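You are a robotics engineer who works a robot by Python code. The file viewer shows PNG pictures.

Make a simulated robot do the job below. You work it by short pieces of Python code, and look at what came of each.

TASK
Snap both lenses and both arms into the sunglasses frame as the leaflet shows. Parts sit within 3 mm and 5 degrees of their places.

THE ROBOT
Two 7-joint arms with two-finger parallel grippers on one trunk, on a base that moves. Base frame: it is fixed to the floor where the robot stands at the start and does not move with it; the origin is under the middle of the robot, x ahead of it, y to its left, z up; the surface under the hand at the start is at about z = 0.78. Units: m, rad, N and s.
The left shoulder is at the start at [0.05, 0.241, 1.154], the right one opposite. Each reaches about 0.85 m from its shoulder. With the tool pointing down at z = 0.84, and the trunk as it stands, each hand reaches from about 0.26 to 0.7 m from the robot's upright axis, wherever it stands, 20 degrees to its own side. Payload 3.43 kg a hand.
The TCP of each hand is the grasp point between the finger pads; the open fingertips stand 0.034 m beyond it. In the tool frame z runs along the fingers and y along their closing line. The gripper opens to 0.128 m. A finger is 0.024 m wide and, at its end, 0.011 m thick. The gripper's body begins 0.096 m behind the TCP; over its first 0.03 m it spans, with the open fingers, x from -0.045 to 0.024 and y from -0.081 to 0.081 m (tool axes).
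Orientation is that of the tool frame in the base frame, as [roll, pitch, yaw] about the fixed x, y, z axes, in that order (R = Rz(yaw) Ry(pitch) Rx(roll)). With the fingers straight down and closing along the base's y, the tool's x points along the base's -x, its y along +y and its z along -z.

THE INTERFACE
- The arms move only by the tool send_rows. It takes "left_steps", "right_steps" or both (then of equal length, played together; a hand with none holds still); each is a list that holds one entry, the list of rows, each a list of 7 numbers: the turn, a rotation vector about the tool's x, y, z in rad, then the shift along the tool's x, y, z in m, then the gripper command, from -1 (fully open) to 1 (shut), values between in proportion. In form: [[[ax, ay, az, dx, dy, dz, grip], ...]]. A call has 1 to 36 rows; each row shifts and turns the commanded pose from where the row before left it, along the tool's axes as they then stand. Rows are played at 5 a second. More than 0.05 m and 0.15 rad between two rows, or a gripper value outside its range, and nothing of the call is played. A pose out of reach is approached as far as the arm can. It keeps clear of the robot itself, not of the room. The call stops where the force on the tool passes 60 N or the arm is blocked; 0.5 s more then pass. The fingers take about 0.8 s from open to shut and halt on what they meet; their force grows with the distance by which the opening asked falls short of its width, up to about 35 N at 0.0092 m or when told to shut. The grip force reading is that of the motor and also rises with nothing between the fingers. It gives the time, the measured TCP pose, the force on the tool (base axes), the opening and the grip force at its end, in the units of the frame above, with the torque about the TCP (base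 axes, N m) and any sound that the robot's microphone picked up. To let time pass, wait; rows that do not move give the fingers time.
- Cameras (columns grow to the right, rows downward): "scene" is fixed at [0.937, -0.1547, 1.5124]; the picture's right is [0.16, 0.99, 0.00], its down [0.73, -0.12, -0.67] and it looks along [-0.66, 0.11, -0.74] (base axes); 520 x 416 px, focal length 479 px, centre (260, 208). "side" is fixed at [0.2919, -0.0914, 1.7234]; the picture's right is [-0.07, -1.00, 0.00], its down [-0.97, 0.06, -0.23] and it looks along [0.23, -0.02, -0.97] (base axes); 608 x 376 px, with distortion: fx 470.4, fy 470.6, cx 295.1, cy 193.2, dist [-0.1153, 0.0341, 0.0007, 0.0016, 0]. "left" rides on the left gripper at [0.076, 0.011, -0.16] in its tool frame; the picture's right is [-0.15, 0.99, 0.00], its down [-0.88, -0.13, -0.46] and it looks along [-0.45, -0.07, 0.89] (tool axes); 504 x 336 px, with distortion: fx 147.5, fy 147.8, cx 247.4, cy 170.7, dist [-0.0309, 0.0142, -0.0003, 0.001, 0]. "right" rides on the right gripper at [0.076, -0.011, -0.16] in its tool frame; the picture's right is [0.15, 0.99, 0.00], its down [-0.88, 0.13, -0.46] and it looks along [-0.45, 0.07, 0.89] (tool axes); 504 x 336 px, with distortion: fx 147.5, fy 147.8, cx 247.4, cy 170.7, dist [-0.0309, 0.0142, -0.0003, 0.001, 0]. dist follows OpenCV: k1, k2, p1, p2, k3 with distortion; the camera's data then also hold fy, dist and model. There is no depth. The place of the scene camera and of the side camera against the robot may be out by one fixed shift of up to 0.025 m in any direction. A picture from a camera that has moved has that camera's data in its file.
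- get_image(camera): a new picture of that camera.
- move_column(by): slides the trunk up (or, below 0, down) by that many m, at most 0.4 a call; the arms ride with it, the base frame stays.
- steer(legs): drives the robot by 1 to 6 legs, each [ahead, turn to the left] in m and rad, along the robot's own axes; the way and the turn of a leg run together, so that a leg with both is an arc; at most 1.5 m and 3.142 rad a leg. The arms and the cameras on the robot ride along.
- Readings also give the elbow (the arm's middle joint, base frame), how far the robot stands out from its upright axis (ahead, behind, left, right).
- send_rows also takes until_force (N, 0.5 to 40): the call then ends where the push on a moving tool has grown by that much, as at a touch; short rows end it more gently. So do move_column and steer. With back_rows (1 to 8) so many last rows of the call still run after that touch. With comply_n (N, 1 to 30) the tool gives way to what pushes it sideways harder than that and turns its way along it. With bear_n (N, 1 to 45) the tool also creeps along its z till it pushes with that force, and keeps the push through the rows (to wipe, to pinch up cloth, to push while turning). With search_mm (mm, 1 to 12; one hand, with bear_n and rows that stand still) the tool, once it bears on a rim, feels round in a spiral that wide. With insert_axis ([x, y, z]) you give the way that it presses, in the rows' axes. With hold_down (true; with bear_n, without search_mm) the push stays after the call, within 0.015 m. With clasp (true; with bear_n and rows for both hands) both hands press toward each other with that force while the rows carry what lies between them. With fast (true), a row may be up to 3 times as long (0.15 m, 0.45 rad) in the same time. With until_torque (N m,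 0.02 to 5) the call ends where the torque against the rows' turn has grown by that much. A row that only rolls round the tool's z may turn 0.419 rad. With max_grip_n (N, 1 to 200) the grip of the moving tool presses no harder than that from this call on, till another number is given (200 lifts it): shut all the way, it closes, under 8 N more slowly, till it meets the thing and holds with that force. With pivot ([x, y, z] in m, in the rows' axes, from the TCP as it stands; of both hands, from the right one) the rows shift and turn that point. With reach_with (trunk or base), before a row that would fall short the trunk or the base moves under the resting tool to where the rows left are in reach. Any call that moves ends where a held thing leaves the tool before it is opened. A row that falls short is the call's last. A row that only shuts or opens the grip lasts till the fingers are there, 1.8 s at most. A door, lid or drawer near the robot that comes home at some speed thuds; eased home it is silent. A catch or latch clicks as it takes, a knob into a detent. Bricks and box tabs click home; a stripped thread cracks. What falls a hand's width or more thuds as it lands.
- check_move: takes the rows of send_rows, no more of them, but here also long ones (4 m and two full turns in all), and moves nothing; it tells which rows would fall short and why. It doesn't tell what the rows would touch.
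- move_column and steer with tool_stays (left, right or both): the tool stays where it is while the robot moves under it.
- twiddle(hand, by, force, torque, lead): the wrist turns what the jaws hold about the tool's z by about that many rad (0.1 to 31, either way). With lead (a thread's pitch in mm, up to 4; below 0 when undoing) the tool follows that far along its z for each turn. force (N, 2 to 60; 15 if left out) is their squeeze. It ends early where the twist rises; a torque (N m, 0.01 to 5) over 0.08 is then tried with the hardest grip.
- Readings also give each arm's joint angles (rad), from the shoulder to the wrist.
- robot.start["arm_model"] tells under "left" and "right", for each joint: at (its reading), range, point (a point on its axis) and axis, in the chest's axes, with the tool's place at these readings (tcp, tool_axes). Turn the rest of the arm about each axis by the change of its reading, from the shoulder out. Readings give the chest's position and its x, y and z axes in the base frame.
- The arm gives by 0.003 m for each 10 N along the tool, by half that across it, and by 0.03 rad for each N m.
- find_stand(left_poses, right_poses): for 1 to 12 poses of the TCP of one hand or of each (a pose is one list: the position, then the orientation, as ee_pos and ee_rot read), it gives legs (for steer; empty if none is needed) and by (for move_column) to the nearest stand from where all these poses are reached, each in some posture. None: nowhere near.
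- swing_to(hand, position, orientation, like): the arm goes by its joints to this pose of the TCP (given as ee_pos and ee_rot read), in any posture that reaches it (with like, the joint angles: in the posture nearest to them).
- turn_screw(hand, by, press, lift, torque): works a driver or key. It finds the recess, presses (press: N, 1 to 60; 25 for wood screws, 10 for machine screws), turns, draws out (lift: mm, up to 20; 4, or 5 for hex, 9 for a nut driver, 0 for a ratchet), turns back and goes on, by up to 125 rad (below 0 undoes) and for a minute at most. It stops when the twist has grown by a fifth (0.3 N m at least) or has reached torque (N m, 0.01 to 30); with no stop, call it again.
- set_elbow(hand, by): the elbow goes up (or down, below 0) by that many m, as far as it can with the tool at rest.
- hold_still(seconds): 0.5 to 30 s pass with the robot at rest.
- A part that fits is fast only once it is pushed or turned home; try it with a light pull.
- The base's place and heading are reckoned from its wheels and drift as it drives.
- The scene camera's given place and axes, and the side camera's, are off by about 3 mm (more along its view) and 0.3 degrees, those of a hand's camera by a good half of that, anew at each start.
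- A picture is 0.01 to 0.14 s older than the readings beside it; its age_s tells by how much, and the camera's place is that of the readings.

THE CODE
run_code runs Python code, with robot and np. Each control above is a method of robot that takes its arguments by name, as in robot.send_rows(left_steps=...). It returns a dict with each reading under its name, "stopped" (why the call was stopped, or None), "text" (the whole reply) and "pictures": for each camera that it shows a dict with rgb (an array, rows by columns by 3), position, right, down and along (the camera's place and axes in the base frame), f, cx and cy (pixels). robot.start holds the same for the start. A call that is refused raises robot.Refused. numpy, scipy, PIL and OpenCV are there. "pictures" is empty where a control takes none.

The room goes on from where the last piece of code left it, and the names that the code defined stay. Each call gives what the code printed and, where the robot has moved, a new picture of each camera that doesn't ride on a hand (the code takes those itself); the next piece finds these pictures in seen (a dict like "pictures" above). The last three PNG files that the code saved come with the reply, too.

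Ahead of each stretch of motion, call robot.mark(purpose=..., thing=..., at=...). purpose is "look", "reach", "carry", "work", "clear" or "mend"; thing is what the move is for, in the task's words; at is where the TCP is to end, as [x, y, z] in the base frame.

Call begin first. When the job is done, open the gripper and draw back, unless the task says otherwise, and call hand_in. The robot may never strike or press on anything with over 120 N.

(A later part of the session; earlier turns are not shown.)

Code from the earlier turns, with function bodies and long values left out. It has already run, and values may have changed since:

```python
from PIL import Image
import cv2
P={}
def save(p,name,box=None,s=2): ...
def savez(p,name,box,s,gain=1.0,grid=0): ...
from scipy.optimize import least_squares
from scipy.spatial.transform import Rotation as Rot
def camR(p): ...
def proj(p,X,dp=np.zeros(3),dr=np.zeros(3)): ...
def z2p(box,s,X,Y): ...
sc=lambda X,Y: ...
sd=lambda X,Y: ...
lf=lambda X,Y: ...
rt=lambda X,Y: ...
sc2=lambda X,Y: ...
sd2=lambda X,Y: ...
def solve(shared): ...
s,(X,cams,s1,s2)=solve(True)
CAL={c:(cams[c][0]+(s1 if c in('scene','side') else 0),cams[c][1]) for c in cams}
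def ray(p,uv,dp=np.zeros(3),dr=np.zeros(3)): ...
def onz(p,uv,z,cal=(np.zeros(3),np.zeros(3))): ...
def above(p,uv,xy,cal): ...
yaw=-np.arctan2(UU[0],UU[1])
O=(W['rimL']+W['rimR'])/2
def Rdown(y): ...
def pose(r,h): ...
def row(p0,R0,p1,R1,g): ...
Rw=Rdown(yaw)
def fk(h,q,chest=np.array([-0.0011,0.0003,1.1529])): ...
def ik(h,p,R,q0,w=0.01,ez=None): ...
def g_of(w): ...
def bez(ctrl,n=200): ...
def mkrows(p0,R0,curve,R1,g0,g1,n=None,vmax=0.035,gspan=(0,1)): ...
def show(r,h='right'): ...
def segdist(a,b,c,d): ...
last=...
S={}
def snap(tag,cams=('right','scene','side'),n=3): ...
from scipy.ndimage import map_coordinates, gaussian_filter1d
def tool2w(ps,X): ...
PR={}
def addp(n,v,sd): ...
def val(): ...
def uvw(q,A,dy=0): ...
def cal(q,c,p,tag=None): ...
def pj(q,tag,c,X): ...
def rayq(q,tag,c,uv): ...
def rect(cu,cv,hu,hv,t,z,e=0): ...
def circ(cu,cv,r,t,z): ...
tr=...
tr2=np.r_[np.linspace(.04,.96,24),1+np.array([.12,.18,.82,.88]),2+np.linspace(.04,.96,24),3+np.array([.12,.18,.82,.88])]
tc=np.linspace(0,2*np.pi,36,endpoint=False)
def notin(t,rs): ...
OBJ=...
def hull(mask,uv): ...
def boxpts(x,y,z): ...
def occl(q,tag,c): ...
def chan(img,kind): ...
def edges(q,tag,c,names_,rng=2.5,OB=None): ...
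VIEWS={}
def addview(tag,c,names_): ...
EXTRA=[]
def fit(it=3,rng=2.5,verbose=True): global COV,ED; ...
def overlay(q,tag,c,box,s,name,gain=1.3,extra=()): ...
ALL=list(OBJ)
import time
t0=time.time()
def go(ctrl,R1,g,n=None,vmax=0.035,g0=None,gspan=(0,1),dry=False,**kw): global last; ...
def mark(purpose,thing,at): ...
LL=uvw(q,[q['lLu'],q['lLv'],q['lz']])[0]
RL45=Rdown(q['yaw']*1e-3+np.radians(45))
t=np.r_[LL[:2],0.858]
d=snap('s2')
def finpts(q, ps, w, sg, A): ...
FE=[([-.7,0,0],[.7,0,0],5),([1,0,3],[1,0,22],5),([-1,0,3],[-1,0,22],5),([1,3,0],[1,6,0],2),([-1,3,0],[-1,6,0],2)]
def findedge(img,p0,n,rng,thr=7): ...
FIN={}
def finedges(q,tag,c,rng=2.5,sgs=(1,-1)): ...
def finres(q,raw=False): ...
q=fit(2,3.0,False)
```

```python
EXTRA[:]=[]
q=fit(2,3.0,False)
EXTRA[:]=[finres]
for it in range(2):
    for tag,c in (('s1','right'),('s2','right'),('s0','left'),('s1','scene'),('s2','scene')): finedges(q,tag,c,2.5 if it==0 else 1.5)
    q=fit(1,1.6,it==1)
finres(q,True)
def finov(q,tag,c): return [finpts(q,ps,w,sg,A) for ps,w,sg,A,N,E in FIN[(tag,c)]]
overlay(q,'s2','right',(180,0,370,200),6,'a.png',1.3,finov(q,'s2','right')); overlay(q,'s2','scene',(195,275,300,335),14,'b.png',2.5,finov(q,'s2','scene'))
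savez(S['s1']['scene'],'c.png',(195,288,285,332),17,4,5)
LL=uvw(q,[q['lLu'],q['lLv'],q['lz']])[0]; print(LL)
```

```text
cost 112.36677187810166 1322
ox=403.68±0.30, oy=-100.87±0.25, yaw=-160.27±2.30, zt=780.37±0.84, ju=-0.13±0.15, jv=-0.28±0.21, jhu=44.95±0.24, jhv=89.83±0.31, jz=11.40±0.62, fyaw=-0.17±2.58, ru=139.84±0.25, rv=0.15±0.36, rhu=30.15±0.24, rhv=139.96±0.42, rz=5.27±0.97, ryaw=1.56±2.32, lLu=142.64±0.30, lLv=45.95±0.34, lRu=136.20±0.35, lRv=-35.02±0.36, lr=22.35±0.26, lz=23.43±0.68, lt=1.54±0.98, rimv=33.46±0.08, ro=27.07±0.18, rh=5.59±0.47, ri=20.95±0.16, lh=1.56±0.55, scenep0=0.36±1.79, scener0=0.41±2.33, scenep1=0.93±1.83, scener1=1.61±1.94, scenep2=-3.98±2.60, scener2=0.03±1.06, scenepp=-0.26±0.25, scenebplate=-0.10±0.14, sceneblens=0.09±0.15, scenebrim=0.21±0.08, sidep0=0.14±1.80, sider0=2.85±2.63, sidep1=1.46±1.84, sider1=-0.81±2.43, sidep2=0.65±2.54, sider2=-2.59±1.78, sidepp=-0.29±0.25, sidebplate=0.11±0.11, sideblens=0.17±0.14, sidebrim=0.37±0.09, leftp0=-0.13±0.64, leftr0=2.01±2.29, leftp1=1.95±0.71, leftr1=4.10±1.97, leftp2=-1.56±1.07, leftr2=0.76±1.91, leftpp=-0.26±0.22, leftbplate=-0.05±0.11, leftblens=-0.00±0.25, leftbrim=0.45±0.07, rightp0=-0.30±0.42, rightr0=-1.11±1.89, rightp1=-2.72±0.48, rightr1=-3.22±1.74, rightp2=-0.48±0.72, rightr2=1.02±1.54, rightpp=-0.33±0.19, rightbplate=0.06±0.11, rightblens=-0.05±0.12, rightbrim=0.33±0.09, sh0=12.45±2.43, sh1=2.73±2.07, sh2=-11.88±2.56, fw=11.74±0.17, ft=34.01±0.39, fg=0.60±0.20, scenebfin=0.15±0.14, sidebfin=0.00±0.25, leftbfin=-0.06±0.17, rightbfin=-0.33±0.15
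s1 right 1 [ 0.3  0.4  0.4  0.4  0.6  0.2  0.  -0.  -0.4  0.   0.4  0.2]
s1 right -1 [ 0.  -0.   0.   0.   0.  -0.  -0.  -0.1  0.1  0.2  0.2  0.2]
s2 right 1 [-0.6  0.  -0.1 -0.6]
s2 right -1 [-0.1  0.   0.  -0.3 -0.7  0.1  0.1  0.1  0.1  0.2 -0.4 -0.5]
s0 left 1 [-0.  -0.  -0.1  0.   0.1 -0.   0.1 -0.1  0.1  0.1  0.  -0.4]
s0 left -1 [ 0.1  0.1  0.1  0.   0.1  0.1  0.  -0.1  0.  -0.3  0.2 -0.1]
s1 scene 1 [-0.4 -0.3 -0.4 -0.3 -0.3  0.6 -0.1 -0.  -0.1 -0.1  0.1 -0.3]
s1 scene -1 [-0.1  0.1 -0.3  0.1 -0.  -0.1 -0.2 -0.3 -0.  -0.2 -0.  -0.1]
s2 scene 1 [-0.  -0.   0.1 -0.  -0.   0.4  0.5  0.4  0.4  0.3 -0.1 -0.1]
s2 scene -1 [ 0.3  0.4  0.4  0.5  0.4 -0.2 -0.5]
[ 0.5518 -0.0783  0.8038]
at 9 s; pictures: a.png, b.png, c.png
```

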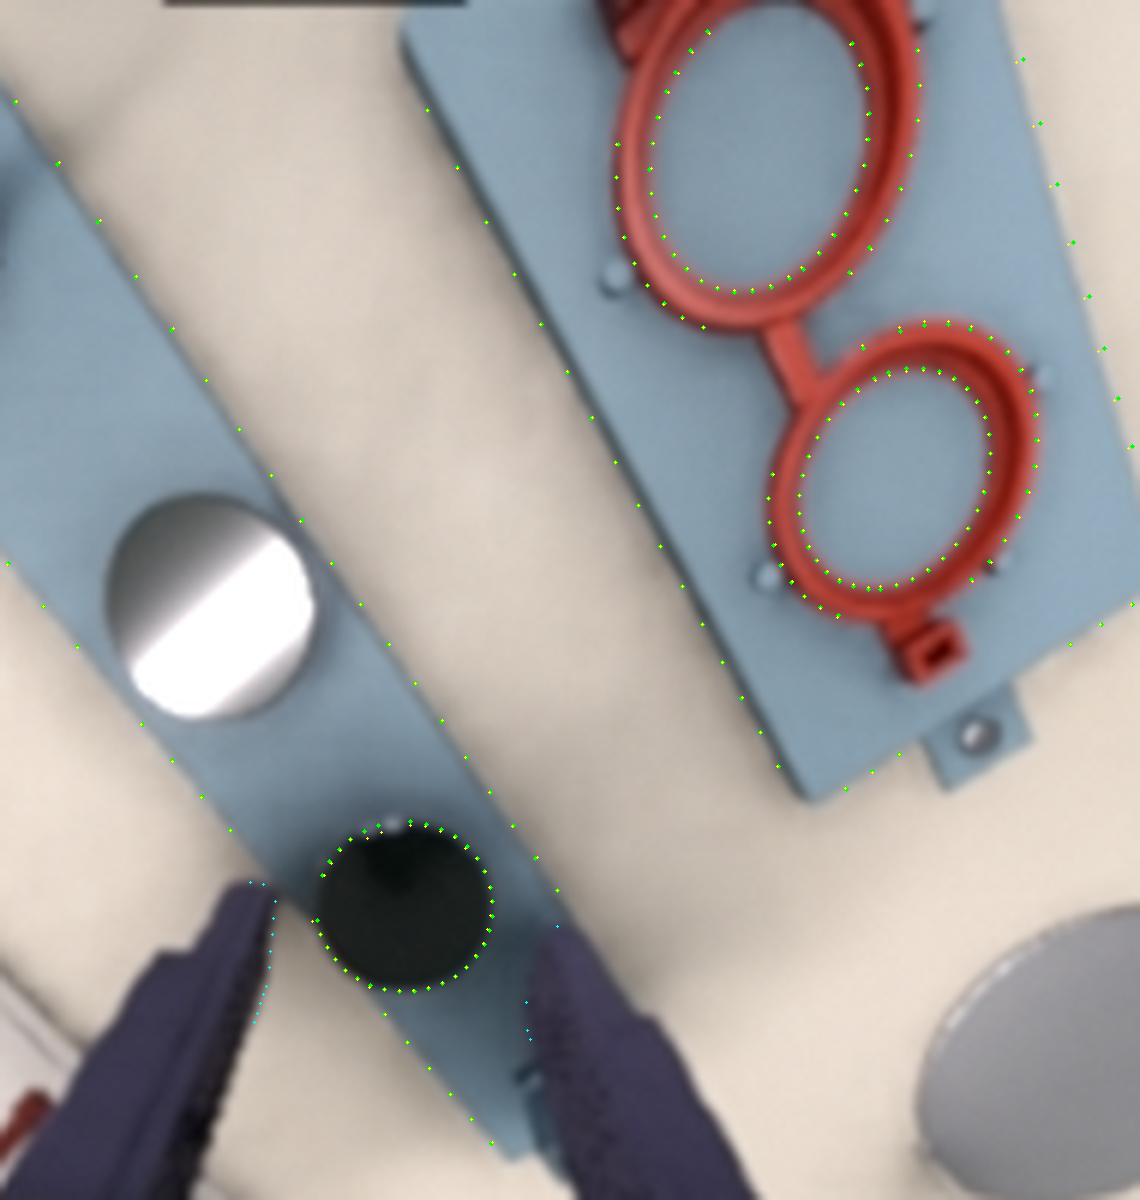

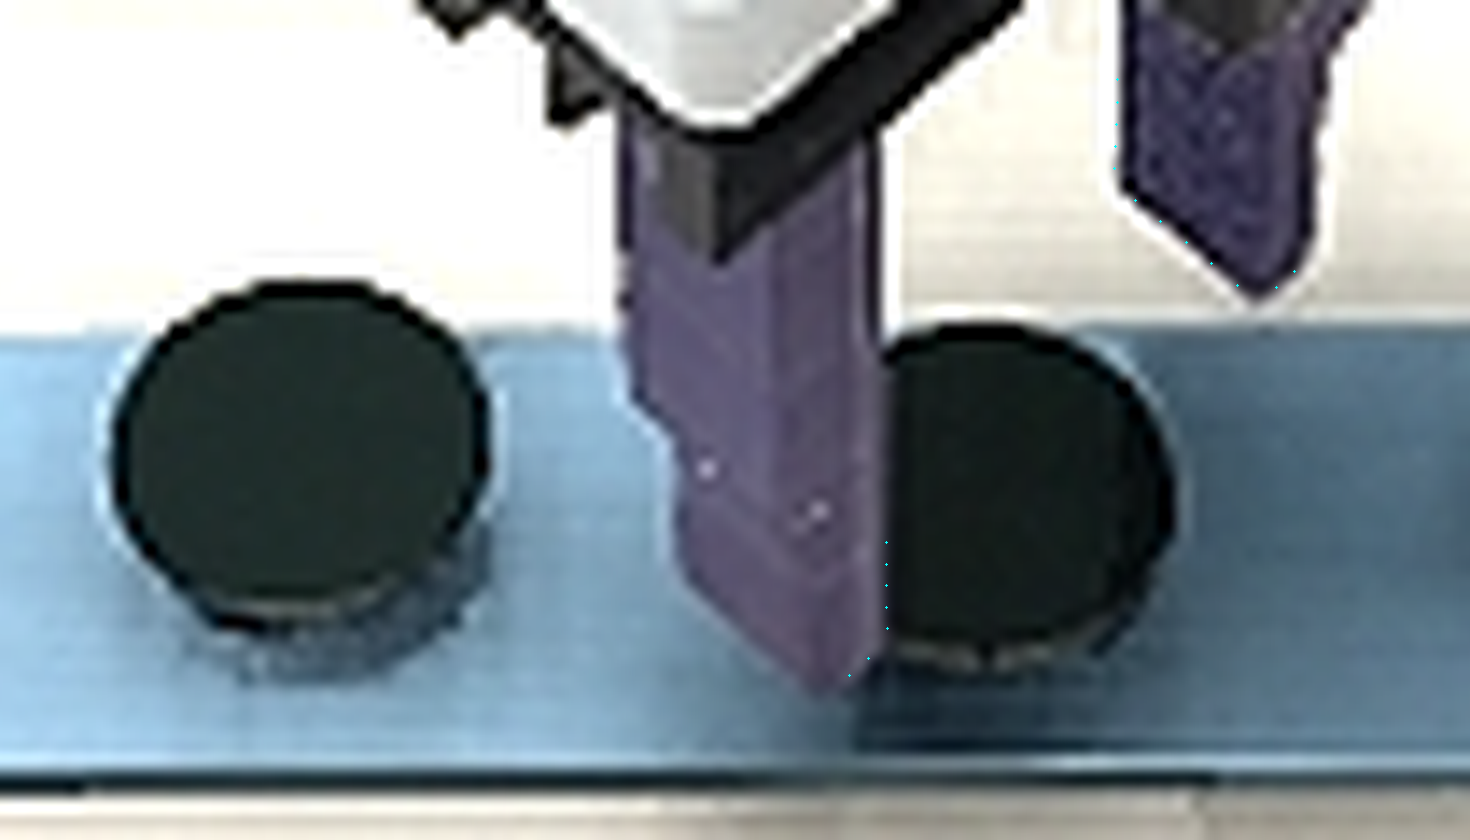

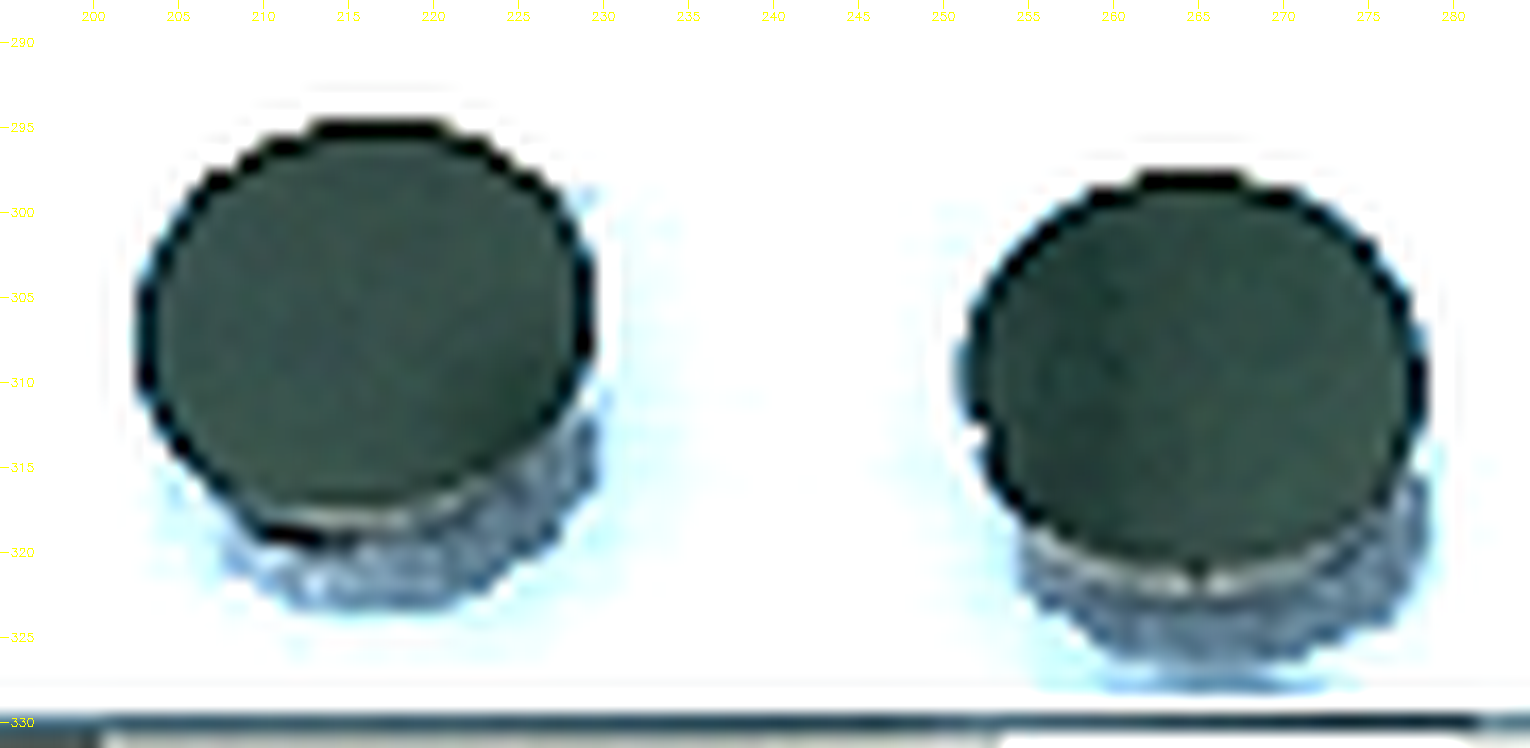

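```python
pm,Rm=S['s1']['pose']; Rc=Rw@Rm.T
CMD=[np.array([0.42,-0.14,1.0])+Rc@(t-pm),Rc@RL45]
print(CMD[0],Rot.from_matrix(CMD[1]).as_euler('xyz'),last['right_ee_pos'],last['right_ee_rot'])
def go(ctrl,R1,g,n=None,vmax=0.035,g0=None,gspan=(0,1),dry=False,pre=(),post=(),frm=None,**kw):
    global last,CMD
    p0,R0=frm if frm is not None else CMD
    rows,pts=mkrows(p0,R0,bez([p0]+[np.array(c,float) for c in ctrl]),R1,g if g0 is None else g0,g,n,vmax,gspan)
    rows=[[0.]*6+[float(x)] for x in pre]+rows+[[0.]*6+[float(x)] for x in post]
    ck=robot.check_move(right_steps=[rows])['text']
    if dry or 'would fall short' in ck: print(ck); print(pts); return None
    last=robot.send_rows(right_steps=[rows],**kw); show(last); CMD=[pts[-1],R1]
    print('   elbow',last['right_elbow'],'chest',last['chest position'],'err mm',1e3*(np.array(last['right_ee_pos'])-pts[-1]),'rot err',Rot.from_matrix(pose(last,'right')[1]@R1.T).as_rotvec()); return last
RL40=Rdown(q['yaw']*1e-3+np.radians(38))
t=np.r_[LL[:2],0.8345]
mark('reach','left lens',t)
go([t],RL40,g_of(0.060),n=4)
d=snap('s3')
addview('s3','right',['jig','rack','lensL','roL','riL','roR','riR']); q=val()
finedges(q,'s3','scene',1.5); finedges(q,'s3','right',1.5)
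PR['lt']=[3,3,0.5]
q=fit(2,1.8); LL=uvw(q,[q['lLu'],q['lLv'],q['lz']])[0]; print(LL)
overlay(q,'s3','right',(180,0,370,200),6,'a.png',1.3,finov(q,'s3','right')); savez(d['scene'],'b.png',(225,280,305,340),16,2.5,5)
```

```text
[ 0.5543 -0.0772  0.8588] [ 3.1398  0.0004 -2.5164] [0.5541, -0.0764, 0.8589] [3.139, -0.004, -2.515]
t 10.0 stop None pos [0.5516, -0.0784, 0.8325] rot [-3.138, 0.003, -2.637] F [-0.2, -0.1, -0.2] M [0.01, -0.03, 0.0] w 0.0605 gf 0.2
   > right joints allow a turn about the tool's z of: [5.76, -0.175]
   elbow [0.3532, -0.2988, 1.1219] chest [-0.0012, 0.0002, 1.1531] err mm [-0.2206 -0.13   -2.    ] rot err [-0.0017 -0.0044  0.0016]
cost 140.6668140906464 1531
ox=403.52±0.28, oy=-101.24±0.24, yaw=-161.72±2.02, zt=780.29±0.80, ju=0.37±0.12, jv=-0.33±0.19, jhu=44.40±0.19, jhv=89.66±0.28, jz=11.67±0.60, fyaw=0.13±2.10, ru=139.79±0.24, rv=0.18±0.35, rhu=30.07±0.21, rhv=139.89±0.41, rz=5.58±0.92, ryaw=2.09±1.99, lLu=142.63±0.28, lLv=46.12±0.30, lRu=136.19±0.33, lRv=-34.84±0.33, lr=22.24±0.23, lz=23.76±0.59, lt=2.76±0.46, rimv=33.43±0.08, ro=27.03±0.15, rh=5.49±0.38, ri=20.91±0.13, lh=1.35±0.47, scenep0=0.66±1.79, scener0=0.51±2.28, scenep1=0.84±1.82, scener1=2.90±1.90, scenep2=-4.20±2.60, scener2=-1.30±0.99, scenepp=-0.25±0.25, scenebplate=-0.09±0.12, sceneblens=0.11±0.14, scenebrim=0.21±0.07, sidep0=0.43±1.80, sider0=2.51±2.62, sidep1=1.51±1.84, sider1=-1.58±2.42, sidep2=1.02±2.53, sider2=-2.91±1.77, sidepp=-0.30±0.25, sidebplate=0.15±0.10, sideblens=0.16±0.13, sidebrim=0.37±0.08, leftp0=0.00±0.64, leftr0=2.25±2.29, leftp1=1.95±0.71, leftr1=4.77±1.96, leftp2=-1.41±1.07, leftr2=0.67±1.93, leftpp=-0.24±0.22, leftbplate=0.04±0.12, leftblens=0.00±0.25, leftbrim=0.45±0.07, rightp0=0.06±0.36, rightr0=-1.40±1.80, rightp1=-2.41±0.44, rightr1=-2.72±1.58, rightp2=0.02±0.66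, rightr2=0.19±1.48, rightpp=-0.16±0.19, rightbplate=0.05±0.11, rightblens=-0.09±0.11, rightbrim=0.32±0.08, sh0=12.17±2.42, sh1=3.34±2.06, sh2=-12.32±2.54, fw=11.69±0.16, ft=34.00±0.39, fg=0.56±0.20, scenebfin=0.07±0.13, sidebfin=0.00±0.25, leftbfin=-0.05±0.17, rightbfin=-0.29±0.15
[ 0.5517 -0.0787  0.804 ]
at 10 s; pictures: scene, side, a.png, b.png
```

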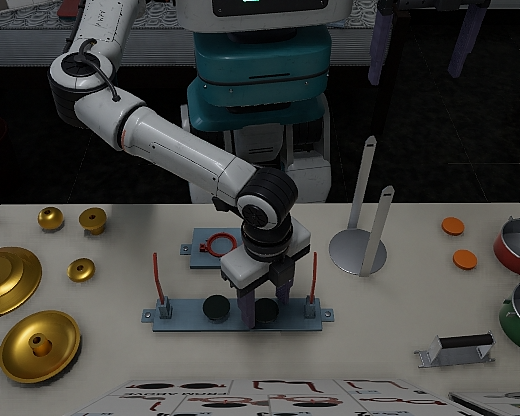

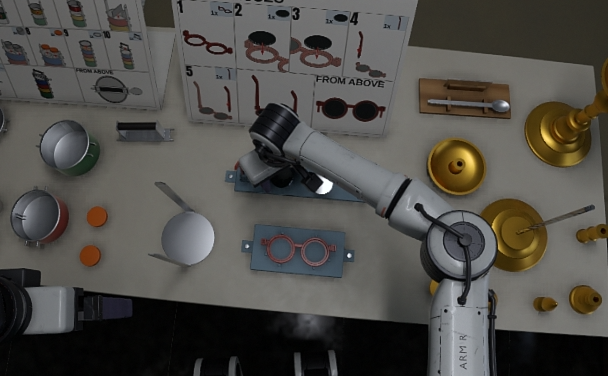

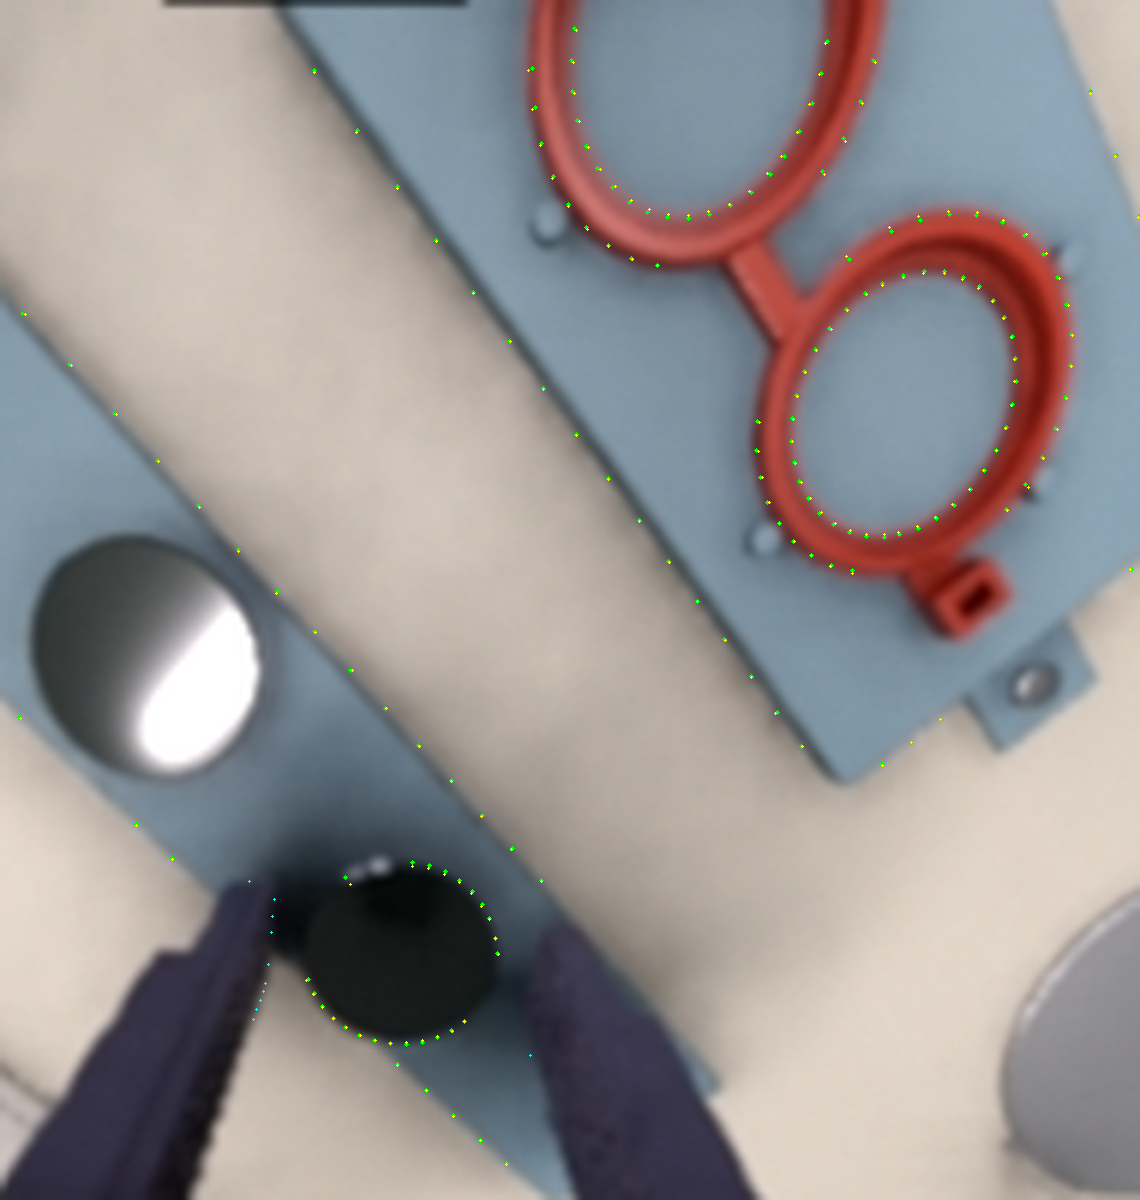

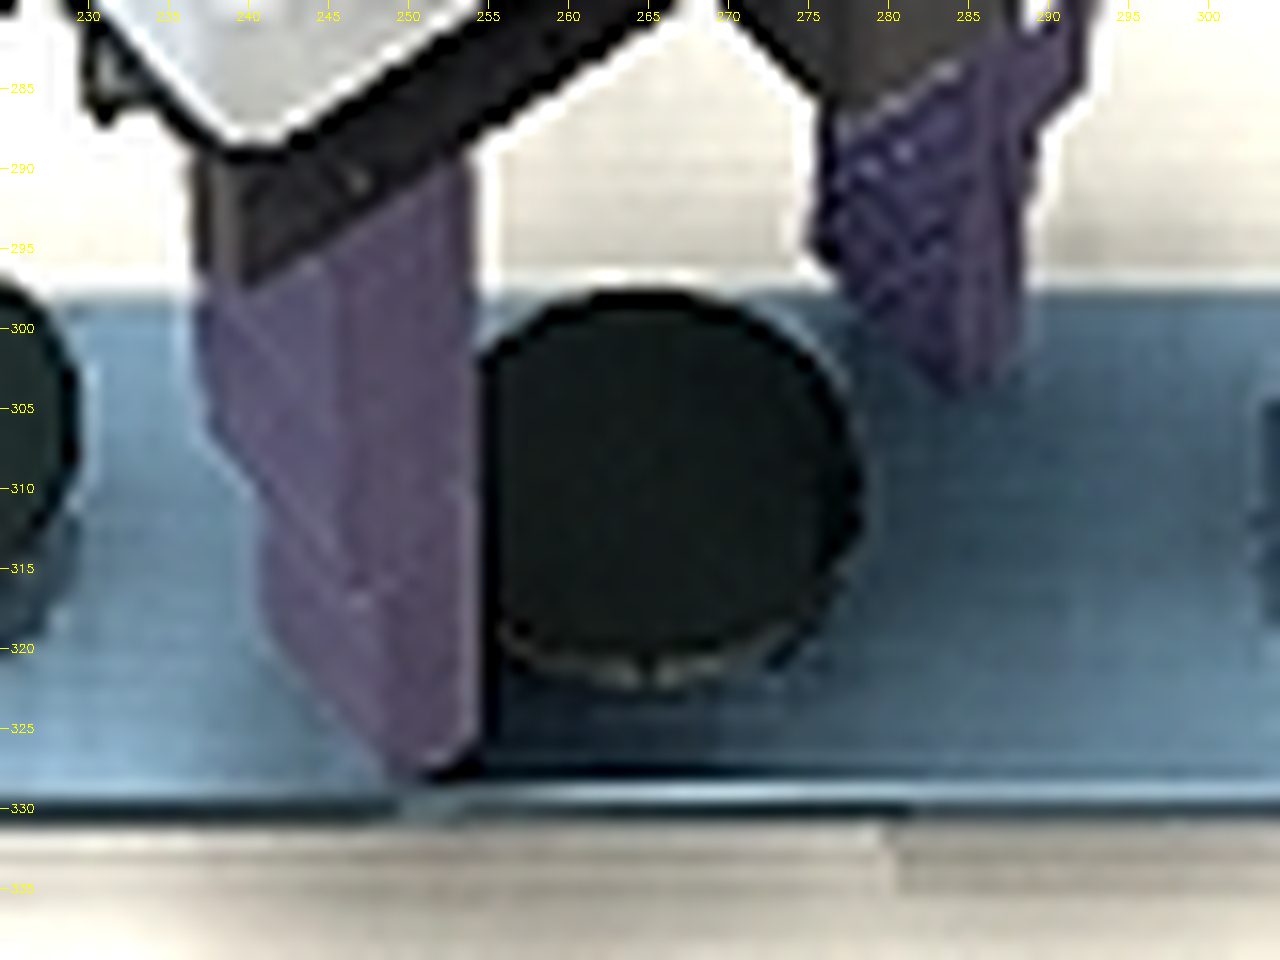

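```python
print(S['s3']['pose'][0],S['s2']['pose'][0]); print(robot.get_image(camera='right')['text'])
def ortho(q,tag,c,cu,cv,z,hu,hv,res=0.08,gain=1.3,grid=5):
    us=np.arange(cu+hu,cu-hu,-res); vs=np.arange(cv+hv,cv-hv,-res)
    UU_,VV_=np.meshgrid(us,vs,indexing='ij')
    uv=pj(q,tag,c,uvw(q,np.stack([UU_.ravel(),VV_.ravel(),np.full(UU_.size,z)],1))).reshape(len(us),len(vs),2).astype(np.float32)
    im=np.clip(cv2.remap(np.asarray(S[tag][c]['rgb'],np.float32),uv[...,0],uv[...,1],cv2.INTER_LANCZOS4)*gain,0,255).astype(np.uint8)
    for u in range(int(np.ceil((cu-hu)/grid))*grid,int(cu+hu),grid):
        Y=int((cu+hu-u)/res); cv2.line(im,(0,Y),(8,Y),(255,255,0)); cv2.putText(im,str(u),(10,Y+4),0,0.4,(255,255,0))
        for v in range(int(np.ceil((cv-hv)/grid))*grid,int(cv+hv),grid): cv2.circle(im,(int((cv+hv-v)/res),Y),1,(255,255,0),-1)
    for v in range(int(np.ceil((cv-hv)/grid))*grid,int(cv+hv),grid):
        X_=int((cv+hv-v)/res); cv2.line(im,(X_,0),(X_,8),(255,255,0)); cv2.putText(im,str(v),(X_-8,20),0,0.4,(255,255,0))
    return im
Image.fromarray(ortho(q,'s3','right',0,40,q['jz']+6,36,42,0.07)).save('a.png')
savez(S['s3']['right'],'b.png',(0,0,200,130),7,1.4,10)
```

```text
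[ 0.5516 -0.0784  0.8325] [ 0.5541 -0.0764  0.8589]
taken
at 10 s; pictures: a.png, b.png
```

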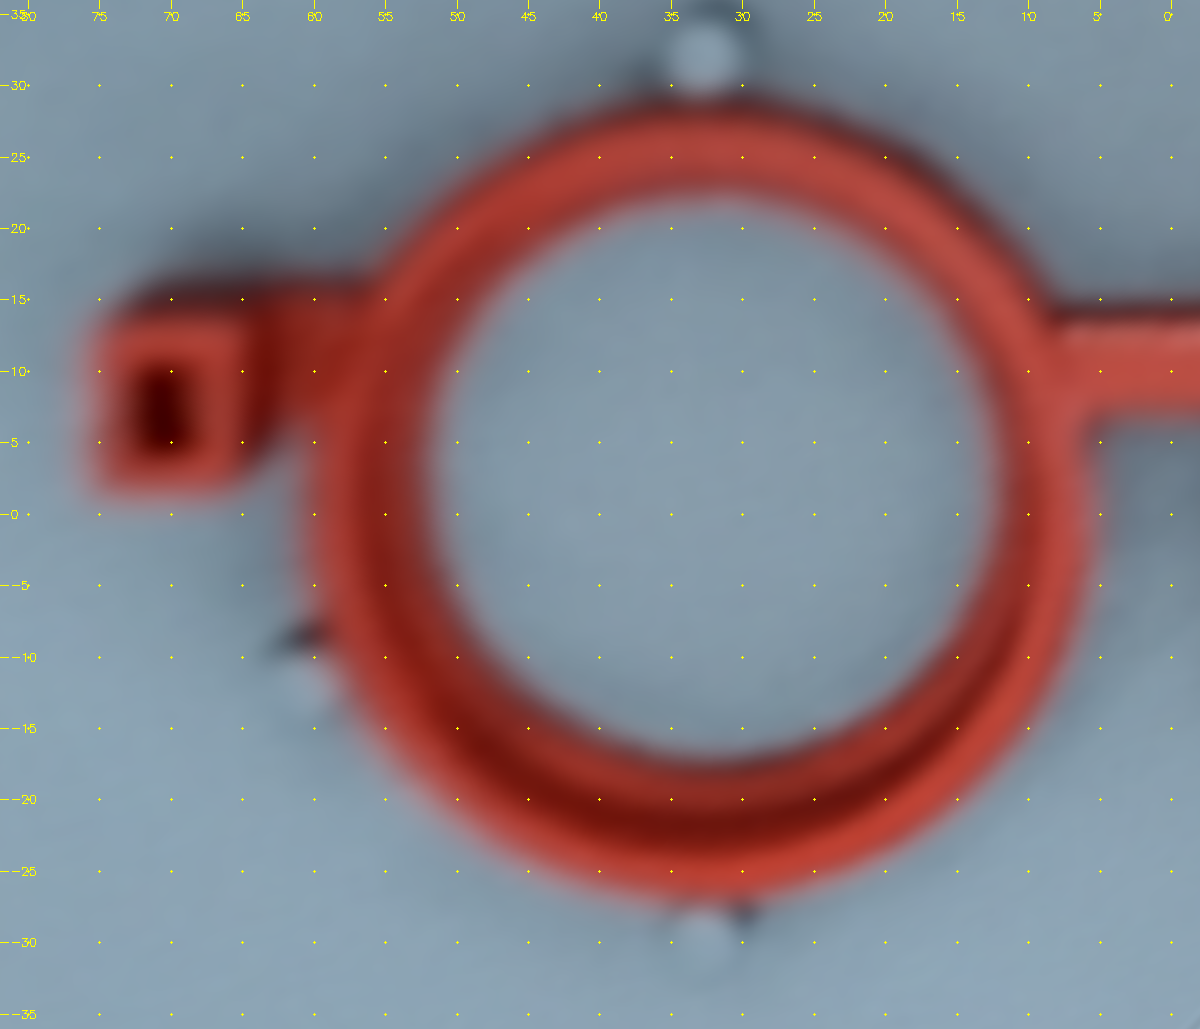

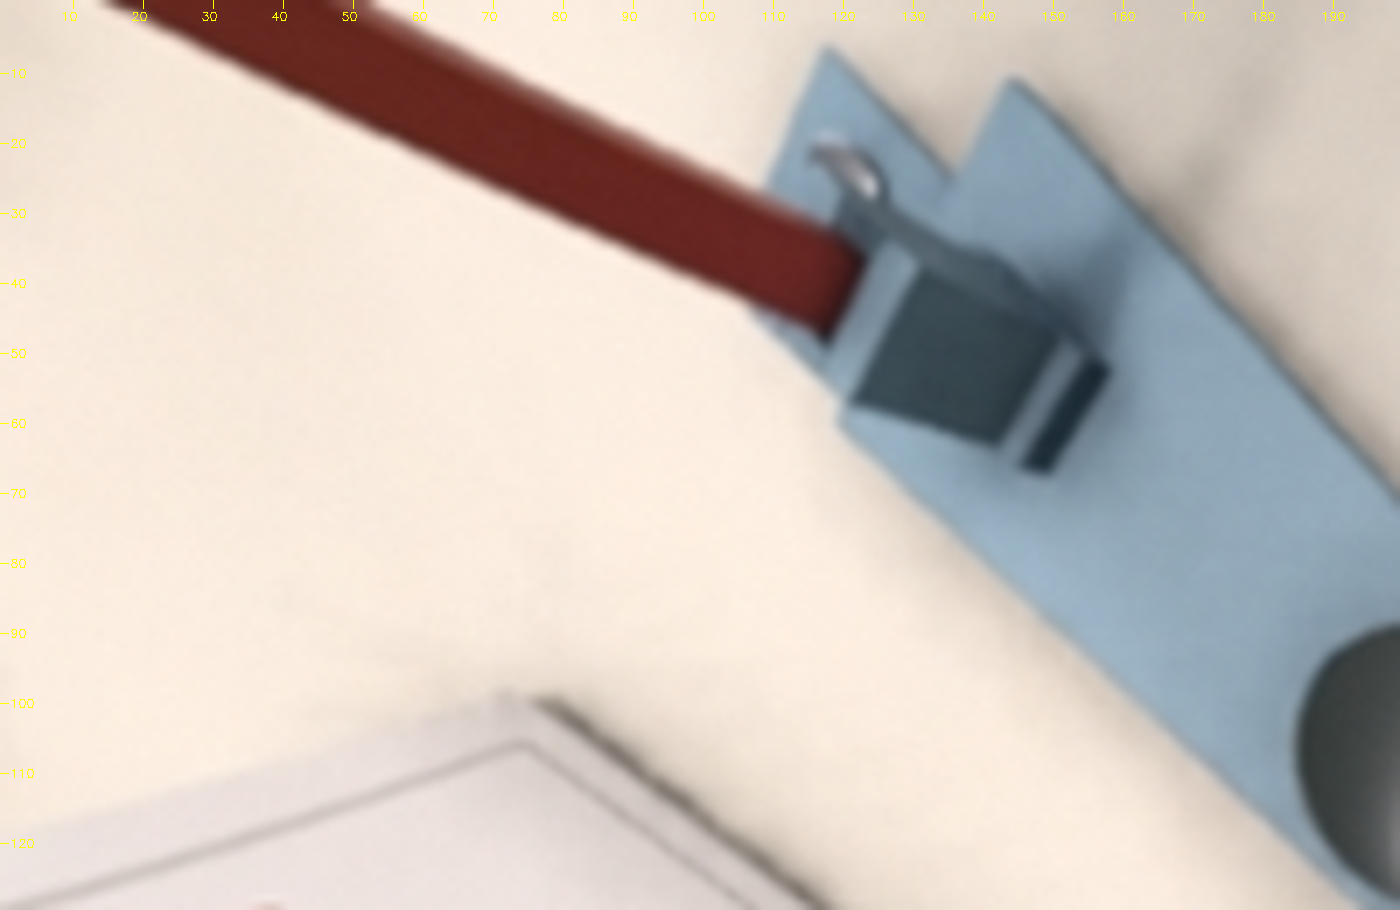

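```python
for tag in ('s0','s1','s2','s3'):
    p=S[tag]['right']; ps=S[tag]['pose']
    print(tag,1e3*ps[1].T@(p['position']-ps[0]),Rot.from_matrix(camR(p)@ps[1]).as_rotvec())
print(robot.get_image(camera='right').keys())
```

```text
s0 [  76.0524  -11.7909 -159.543 ] [ 0.3906  0.3367 -1.3968]
s1 [  75.0935  -10.3418 -159.8589] [ 0.3915  0.338  -1.3969]
s2 [  75.5165  -11.7984 -157.9303] [ 0.3911  0.3361 -1.3946]
s3 [  76.9601  -10.7013 -161.5942] [ 0.3898  0.338  -1.3948]
dict_keys(['stopped', 'text', 'taken', 'pictures'])
at 10 s; pictures: none, as the robot has not moved
```

```python
for k in range(3):
    r=robot.get_image(camera='right'); print(r['pictures']['right']['position'],r['pictures']['right']['along'],robot.get_image(camera='left')['pictures']['left']['position'])
r=robot.hold_still(seconds=0.5); print(r['text'])
print(robot.get_image(camera='right')['pictures']['right']['position'])
print(fk('right',r['right_joint angles'],np.array(r['chest position']))[0], fk('right',last['right_joint angles'],np.array(last['chest position']))[0])
print(list(last['pictures']),list(robot.start['pictures']), S['s1']['left']['position'])
```

```text
[ 0.4887 -0.1247  0.9939] [ 0.3675  0.2745 -0.8886] [0.2339 0.2225 1.2535]
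[ 0.4887 -0.1247  0.9939] [ 0.3675  0.2745 -0.8886] [0.2339 0.2225 1.2535]
[ 0.4887 -0.1247  0.9939] [ 0.3675  0.2745 -0.8886] [0.2339 0.2225 1.2535]
clock: 10.5
left_ee_pos: [0.3086, 0.2109, 1.0955]
left_ee_rot: [3.141, 0.001, 3.141]
left_ft_force: [0.7, -0.4, -0.1]
left_mean force: [0.11, -0.21, 0.08]
left_moment: [0.0, 0.03, -0.01]
left_gripper_width: 0.1282
left_gripper_force: 0.1
left_joint angles: [1.948, 0.953, -1.319, 2.189, 2.094, -1.878, 1.347]
left_elbow: [0.2319, 0.4846, 1.23]
right_ee_pos: [0.5517, -0.0784, 0.8325]
right_ee_rot: [-3.139, 0.001, -2.635]
right_ft_force: [0.8, -0.2, -0.3]
right_mean force: [0.07, 0.45, 0.15]
right_moment: [0.03, 0.01, 0.02]
right_gripper_width: 0.0605
right_gripper_force: 0.0
right_joint angles: [1.475, 0.251, -1.695, 1.155, -1.6, 1.398, -2.735]
right_elbow: [0.3532, -0.2988, 1.1219]
trunk travel left (down, up): [-0.325, 0.076]
robot x, y, heading: [0.0029, 0.0011, 0.001]
stands out: [0.603, 0.28, 0.546, 0.366]
chest position: [-0.0011, 0.0003, 1.1531]
chest axes: [[1.0, 0.0, 0.0], [0.0, 1.0, 0.0], [0.0, 0.0, 1.0]]
[ 0.4889 -0.1248  0.9938]
[ 0.5499 -0.0777  0.8333] [ 0.5498 -0.0778  0.8333]
[] ['scene', 'right', 'left', 'side'] [0.234  0.2227 1.2535]
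at 11 s; pictures: scene, side
```

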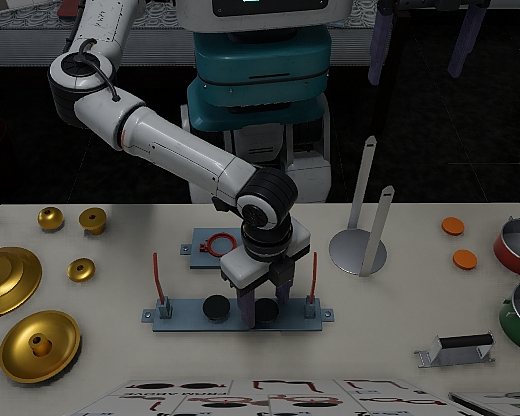

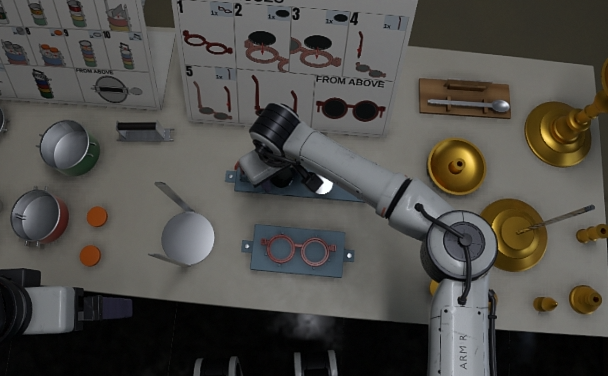

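```python
MNT={'right':np.array([0.076,-0.011,-0.160]),'left':np.array([0.076,0.011,-0.160])}
RM={'right':Rot.from_matrix([camR(S[t_]['right'])@S[t_]['pose'][1] for t_ in('s0','s1','s2','s3')]).mean().as_matrix()}
RM['left']=np.diag([-1,1,1])@RM['right']@np.diag([1,-1,1])
print(Rot.from_matrix(RM['left']@(camR(S['s0']['left'])@S['s0']['lpose'][1]).T).as_rotvec())
def fuse(tag,c,cmd=None):
    d=S[tag]; k='pose' if c=='right' else 'lpose'; p=d[c]
    if 'raw'+c not in d: d['raw'+c]=(d[k],np.array(p['position']),camR(p))
    ps,cp,cR=d['raw'+c]
    Rs=[ps[1],RM[c].T@cR]; R=Rot.from_matrix(Rs).mean().as_matrix()
    Ps=[ps[0],cp-R@MNT[c]]+([cmd] if cmd is not None else []); pos=np.mean(Ps,0)
    d[k]=(pos,R); p=dict(p); p['position']=pos+R@MNT[c]; p['right'],p['down'],p['along']=RM[c]@R.T; d[c]=p
S['s1']['lpose']=pose(last,'left')
fuse('s0','left'); fuse('s1','left'); fuse('s0','right'); fuse('s1','right',np.array([0.42,-0.14,1.0])); fuse('s2','right',np.array([0.5543,-0.0772,0.8588])); fuse('s3','right',CMD[0])
S['s3']['fk']=fk('right',last['right_joint angles'],np.array(last['chest position']))[0]; S['s1']['fk']=fk('right',[1.805,0.66,-1.59,1.881,-1.358,1.632,-1.754],np.array([-0.0011,0.0005,1.1531]))[0]
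S['s1']['cmd']=np.array([0.42,-0.14,1.0]);S['s2']['cmd']=np.array([0.5543,-0.0772,0.8588]);S['s3']['cmd']=CMD[0].copy()
def toolpose(q,tag,h='right'):
    d=S[tag]; ps=d['pose' if h=='right' else 'lpose']
    if f'{tag}{h}p0' not in q: return ps
    dp=np.array([q[f'{tag}{h}p{i}'] for i in range(3)])*1e-3; dr=np.array([q[f'{tag}{h}r{i}'] for i in range(3)])*1e-3
    Rc=camR(d[h]); A=Rot.from_rotvec(-Rc.T@dr).as_matrix(); C=d[h]['position']
    return C+dp+A@(ps[0]-C),A@ps[1]
def finres(q,raw=False):
    r=[]
    for (tag,c),out in FIN.items():
        ps=toolpose(q,tag,'left' if c=='left' else 'right')
        for _,w,sg,A,N,E in out:
            x=(((pj(q,tag,c,finpts(q,ps,w,sg,A))-E)*N).sum(1)+q[c+'bfin'])
            if raw: print(tag,c,sg,np.round(x,1))
            x=x/0.3; r.append(0.7*np.sign(x)*np.sqrt(4*np.log1p(x*x/4)))
    return np.concatenate(r)
EXTRA[:]=[finres]
def addview(tag,c,names_):
    VIEWS[(tag,c)]=list(names_)
    if c in('left','right') and f'{tag}{c}p0' not in PR:
        for i in range(3): addp(f'{tag}{c}p{i}',0,0.6); addp(f'{tag}{c}r{i}',0,1.5)
for k in PR:
    if k[0]=='s' and k[1].isdigit(): PR[k]=[0,0,0.6 if k[-2]=='p' else 1.5]
def snap(tag,cams=('right','scene','side'),n=3,usecmd=True):
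    d={}
    for c in cams:
        ims=[]
        for k in range(n):
            r=robot.get_image(camera=c); ims.append(np.asarray(r['pictures'][c]['rgb']).astype(np.float32))
        p=dict(r['pictures'][c]); p['rgb']=np.mean(ims,0); d[c]=p
    d['pose']=pose(last,'right'); d['w']=last['right_gripper_width']; d['cmd']=CMD[0].copy(); d['fk']=fk('right',last['right_joint angles'],np.array(last['chest position']))[0]
    S[tag]=d; fuse(tag,'right',CMD[0] if usecmd else None); return d
def report(q,tags):
    for tag in tags:
        e=toolpose(q,tag)[0]; d=S[tag]
        print(tag,'est',np.round(e*1e3,1),'ee-',np.round((d['rawright'][0][0]-e)*1e3,1),'cam-',np.round((d['rawright'][1]-d['pose'][1]@MNT['right']-e)*1e3,1),'cmd-',np.round((d.get('cmd',e)-e)*1e3,1),'fk-',np.round((d.get('fk',e)-e)*1e3,1))
q=fit(2,2.0); report(q,['s1','s2','s3']); LL=uvw(q,[q['lLu'],q['lLv'],q['lz']])[0]; print(LL)
```

```text
[ 0.0029 -0.0014 -0.0003]
cost 126.09374424729027 1528
ox=404.18±0.48, oy=-101.04±0.44, yaw=-160.52±2.25, zt=780.85±0.87, ju=0.36±0.12, jv=-0.32±0.19, jhu=44.31±0.21, jhv=89.53±0.33, jz=11.68±0.60, fyaw=0.37±2.12, ru=139.59±0.35, rv=0.12±0.35, rhu=30.05±0.22, rhv=139.62±0.47, rz=5.11±0.93, ryaw=1.60±2.03, lLu=142.39±0.38, lLv=45.97±0.31, lRu=136.04±0.41, lRv=-34.92±0.35, lr=22.20±0.24, lz=23.65±0.60, lt=2.73±0.46, rimv=33.38±0.10, ro=27.00±0.15, rh=5.44±0.38, ri=20.88±0.14, lh=1.29±0.47, scenep0=0.37±1.79, scener0=-1.19±2.40, scenep1=0.94±1.83, scener1=1.73±1.91, scenep2=-3.98±2.61, scener2=-0.29±1.48, scenepp=-0.26±0.25, scenebplate=-0.07±0.12, sceneblens=0.09±0.14, scenebrim=0.22±0.07, sidep0=0.15±1.80, sider0=2.55±2.66, sidep1=1.47±1.84, sider1=-0.79±2.43, sidep2=0.74±2.54, sider2=-2.28±1.91, sidepp=-0.29±0.25, sidebplate=0.15±0.10, sideblens=0.17±0.13, sidebrim=0.37±0.07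, leftp0=-0.15±0.55, leftr0=0.43±2.47, leftp1=2.16±0.64, leftr1=3.14±2.19, leftp2=0.49±1.07, leftr2=-0.24±1.97, leftpp=-0.20±0.23, leftbplate=0.03±0.12, leftblens=0.00±0.25, leftbrim=0.45±0.07, rightp0=-0.51±0.43, rightr0=-1.12±2.10, rightp1=-2.40±0.50, rightr1=-4.07±1.81, rightp2=0.43±0.71, rightr2=1.26±1.50, rightpp=-0.30±0.20, rightbplate=0.06±0.11, rightblens=-0.07±0.11, rightbrim=0.33±0.08, sh0=12.97±2.46, sh1=2.56±2.10, sh2=-13.65±2.95, fw=11.66±0.16, ft=33.97±0.39, fg=0.62±0.20, scenebfin=0.07±0.13, sidebfin=-0.00±0.25, leftbfin=-0.01±0.17, rightbfin=-0.27±0.15
s1 est [ 420.2 -140.6  999.3] ee- [-1.1  0.1 -0.1] cam- [-0.3  0.6 -0.4] cmd- [-0.2  0.6  0.7] fk- [-1.   0.6 -0.2]
s2 est [554.1 -76.8 858.2] ee- [0.  0.4 0.7] cam- [ 1.6  0.3 -1. ] cmd- [ 0.2 -0.4  0.6] fk- [0. 0. 0.]
s3 est [551.4 -77.8 833.7] ee- [ 0.2 -0.6 -1.2] cam- [-1.4 -1.1  0.1] cmd- [ 0.4 -0.5  0.8] fk- [-1.6 -0.1 -0.4]
[ 0.5521 -0.0784  0.8045]
at 11 s; pictures: none, as the robot has not moved
```

```python
t=np.r_[LL[0],LL[1]-0.0002,0.8355]
mark('reach','left lens',t)
go([t],RL40,1.0,n=2,post=[1,1],max_grip_n=15)
if 0.040<last['right_gripper_width']<0.048:
    snap('s4')
    RIM=uvw(q,[0,q['rimv'],q['jz']+q['rh']],q['fyaw'])[0]; print(RIM)
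    t2=np.r_[RIM[:2],RIM[2]+0.034+0.012]
    mark('carry','left lens',t2)
    go([t+[0,0,0.045],t2+[0,0,0.035],t2],RL40,1.0,vmax=0.028)
    d=snap('s5')
    savez(d['right'],'a.png',(190,90,310,200),10,1.6,10); savez(d['scene'],'b.png',(205,205,305,275),13,2.2,5)
```

```text
t 12.7 stop None pos [0.5515, -0.0795, 0.8349] rot [-3.137, 0.001, -2.635] F [0.1, -0.3, 0.1] M [0.0, -0.02, 0.0] w 0.0444 gf 12.8
   > right joints allow a turn about the tool's z of: [5.76, -0.175]
   elbow [0.355, -0.2986, 1.1209] chest [-0.0011, 0.0003, 1.1531] err mm [-0.59   -0.8789 -0.6   ] rot err [-0.0035 -0.0031  0.0036]
[ 0.4095 -0.0681  0.798 ]
t 14.9 stop None pos [0.4093, -0.068, 0.8435] rot [-3.141, -0.002, -2.637] F [0.0, 0.1, 0.3] M [0.0, 0.02, 0.0] w 0.0444 gf 13.3
   > right joints allow a turn about the tool's z of: [5.236, -0.698]
   elbow [0.3392, -0.357, 1.1365] chest [-0.0, -0.0008, 1.1513] err mm [-0.2071  0.0825 -0.4761] rot err [-0.0015  0.0015  0.0016]
at 15 s; pictures: scene, side, a.png, b.png
```

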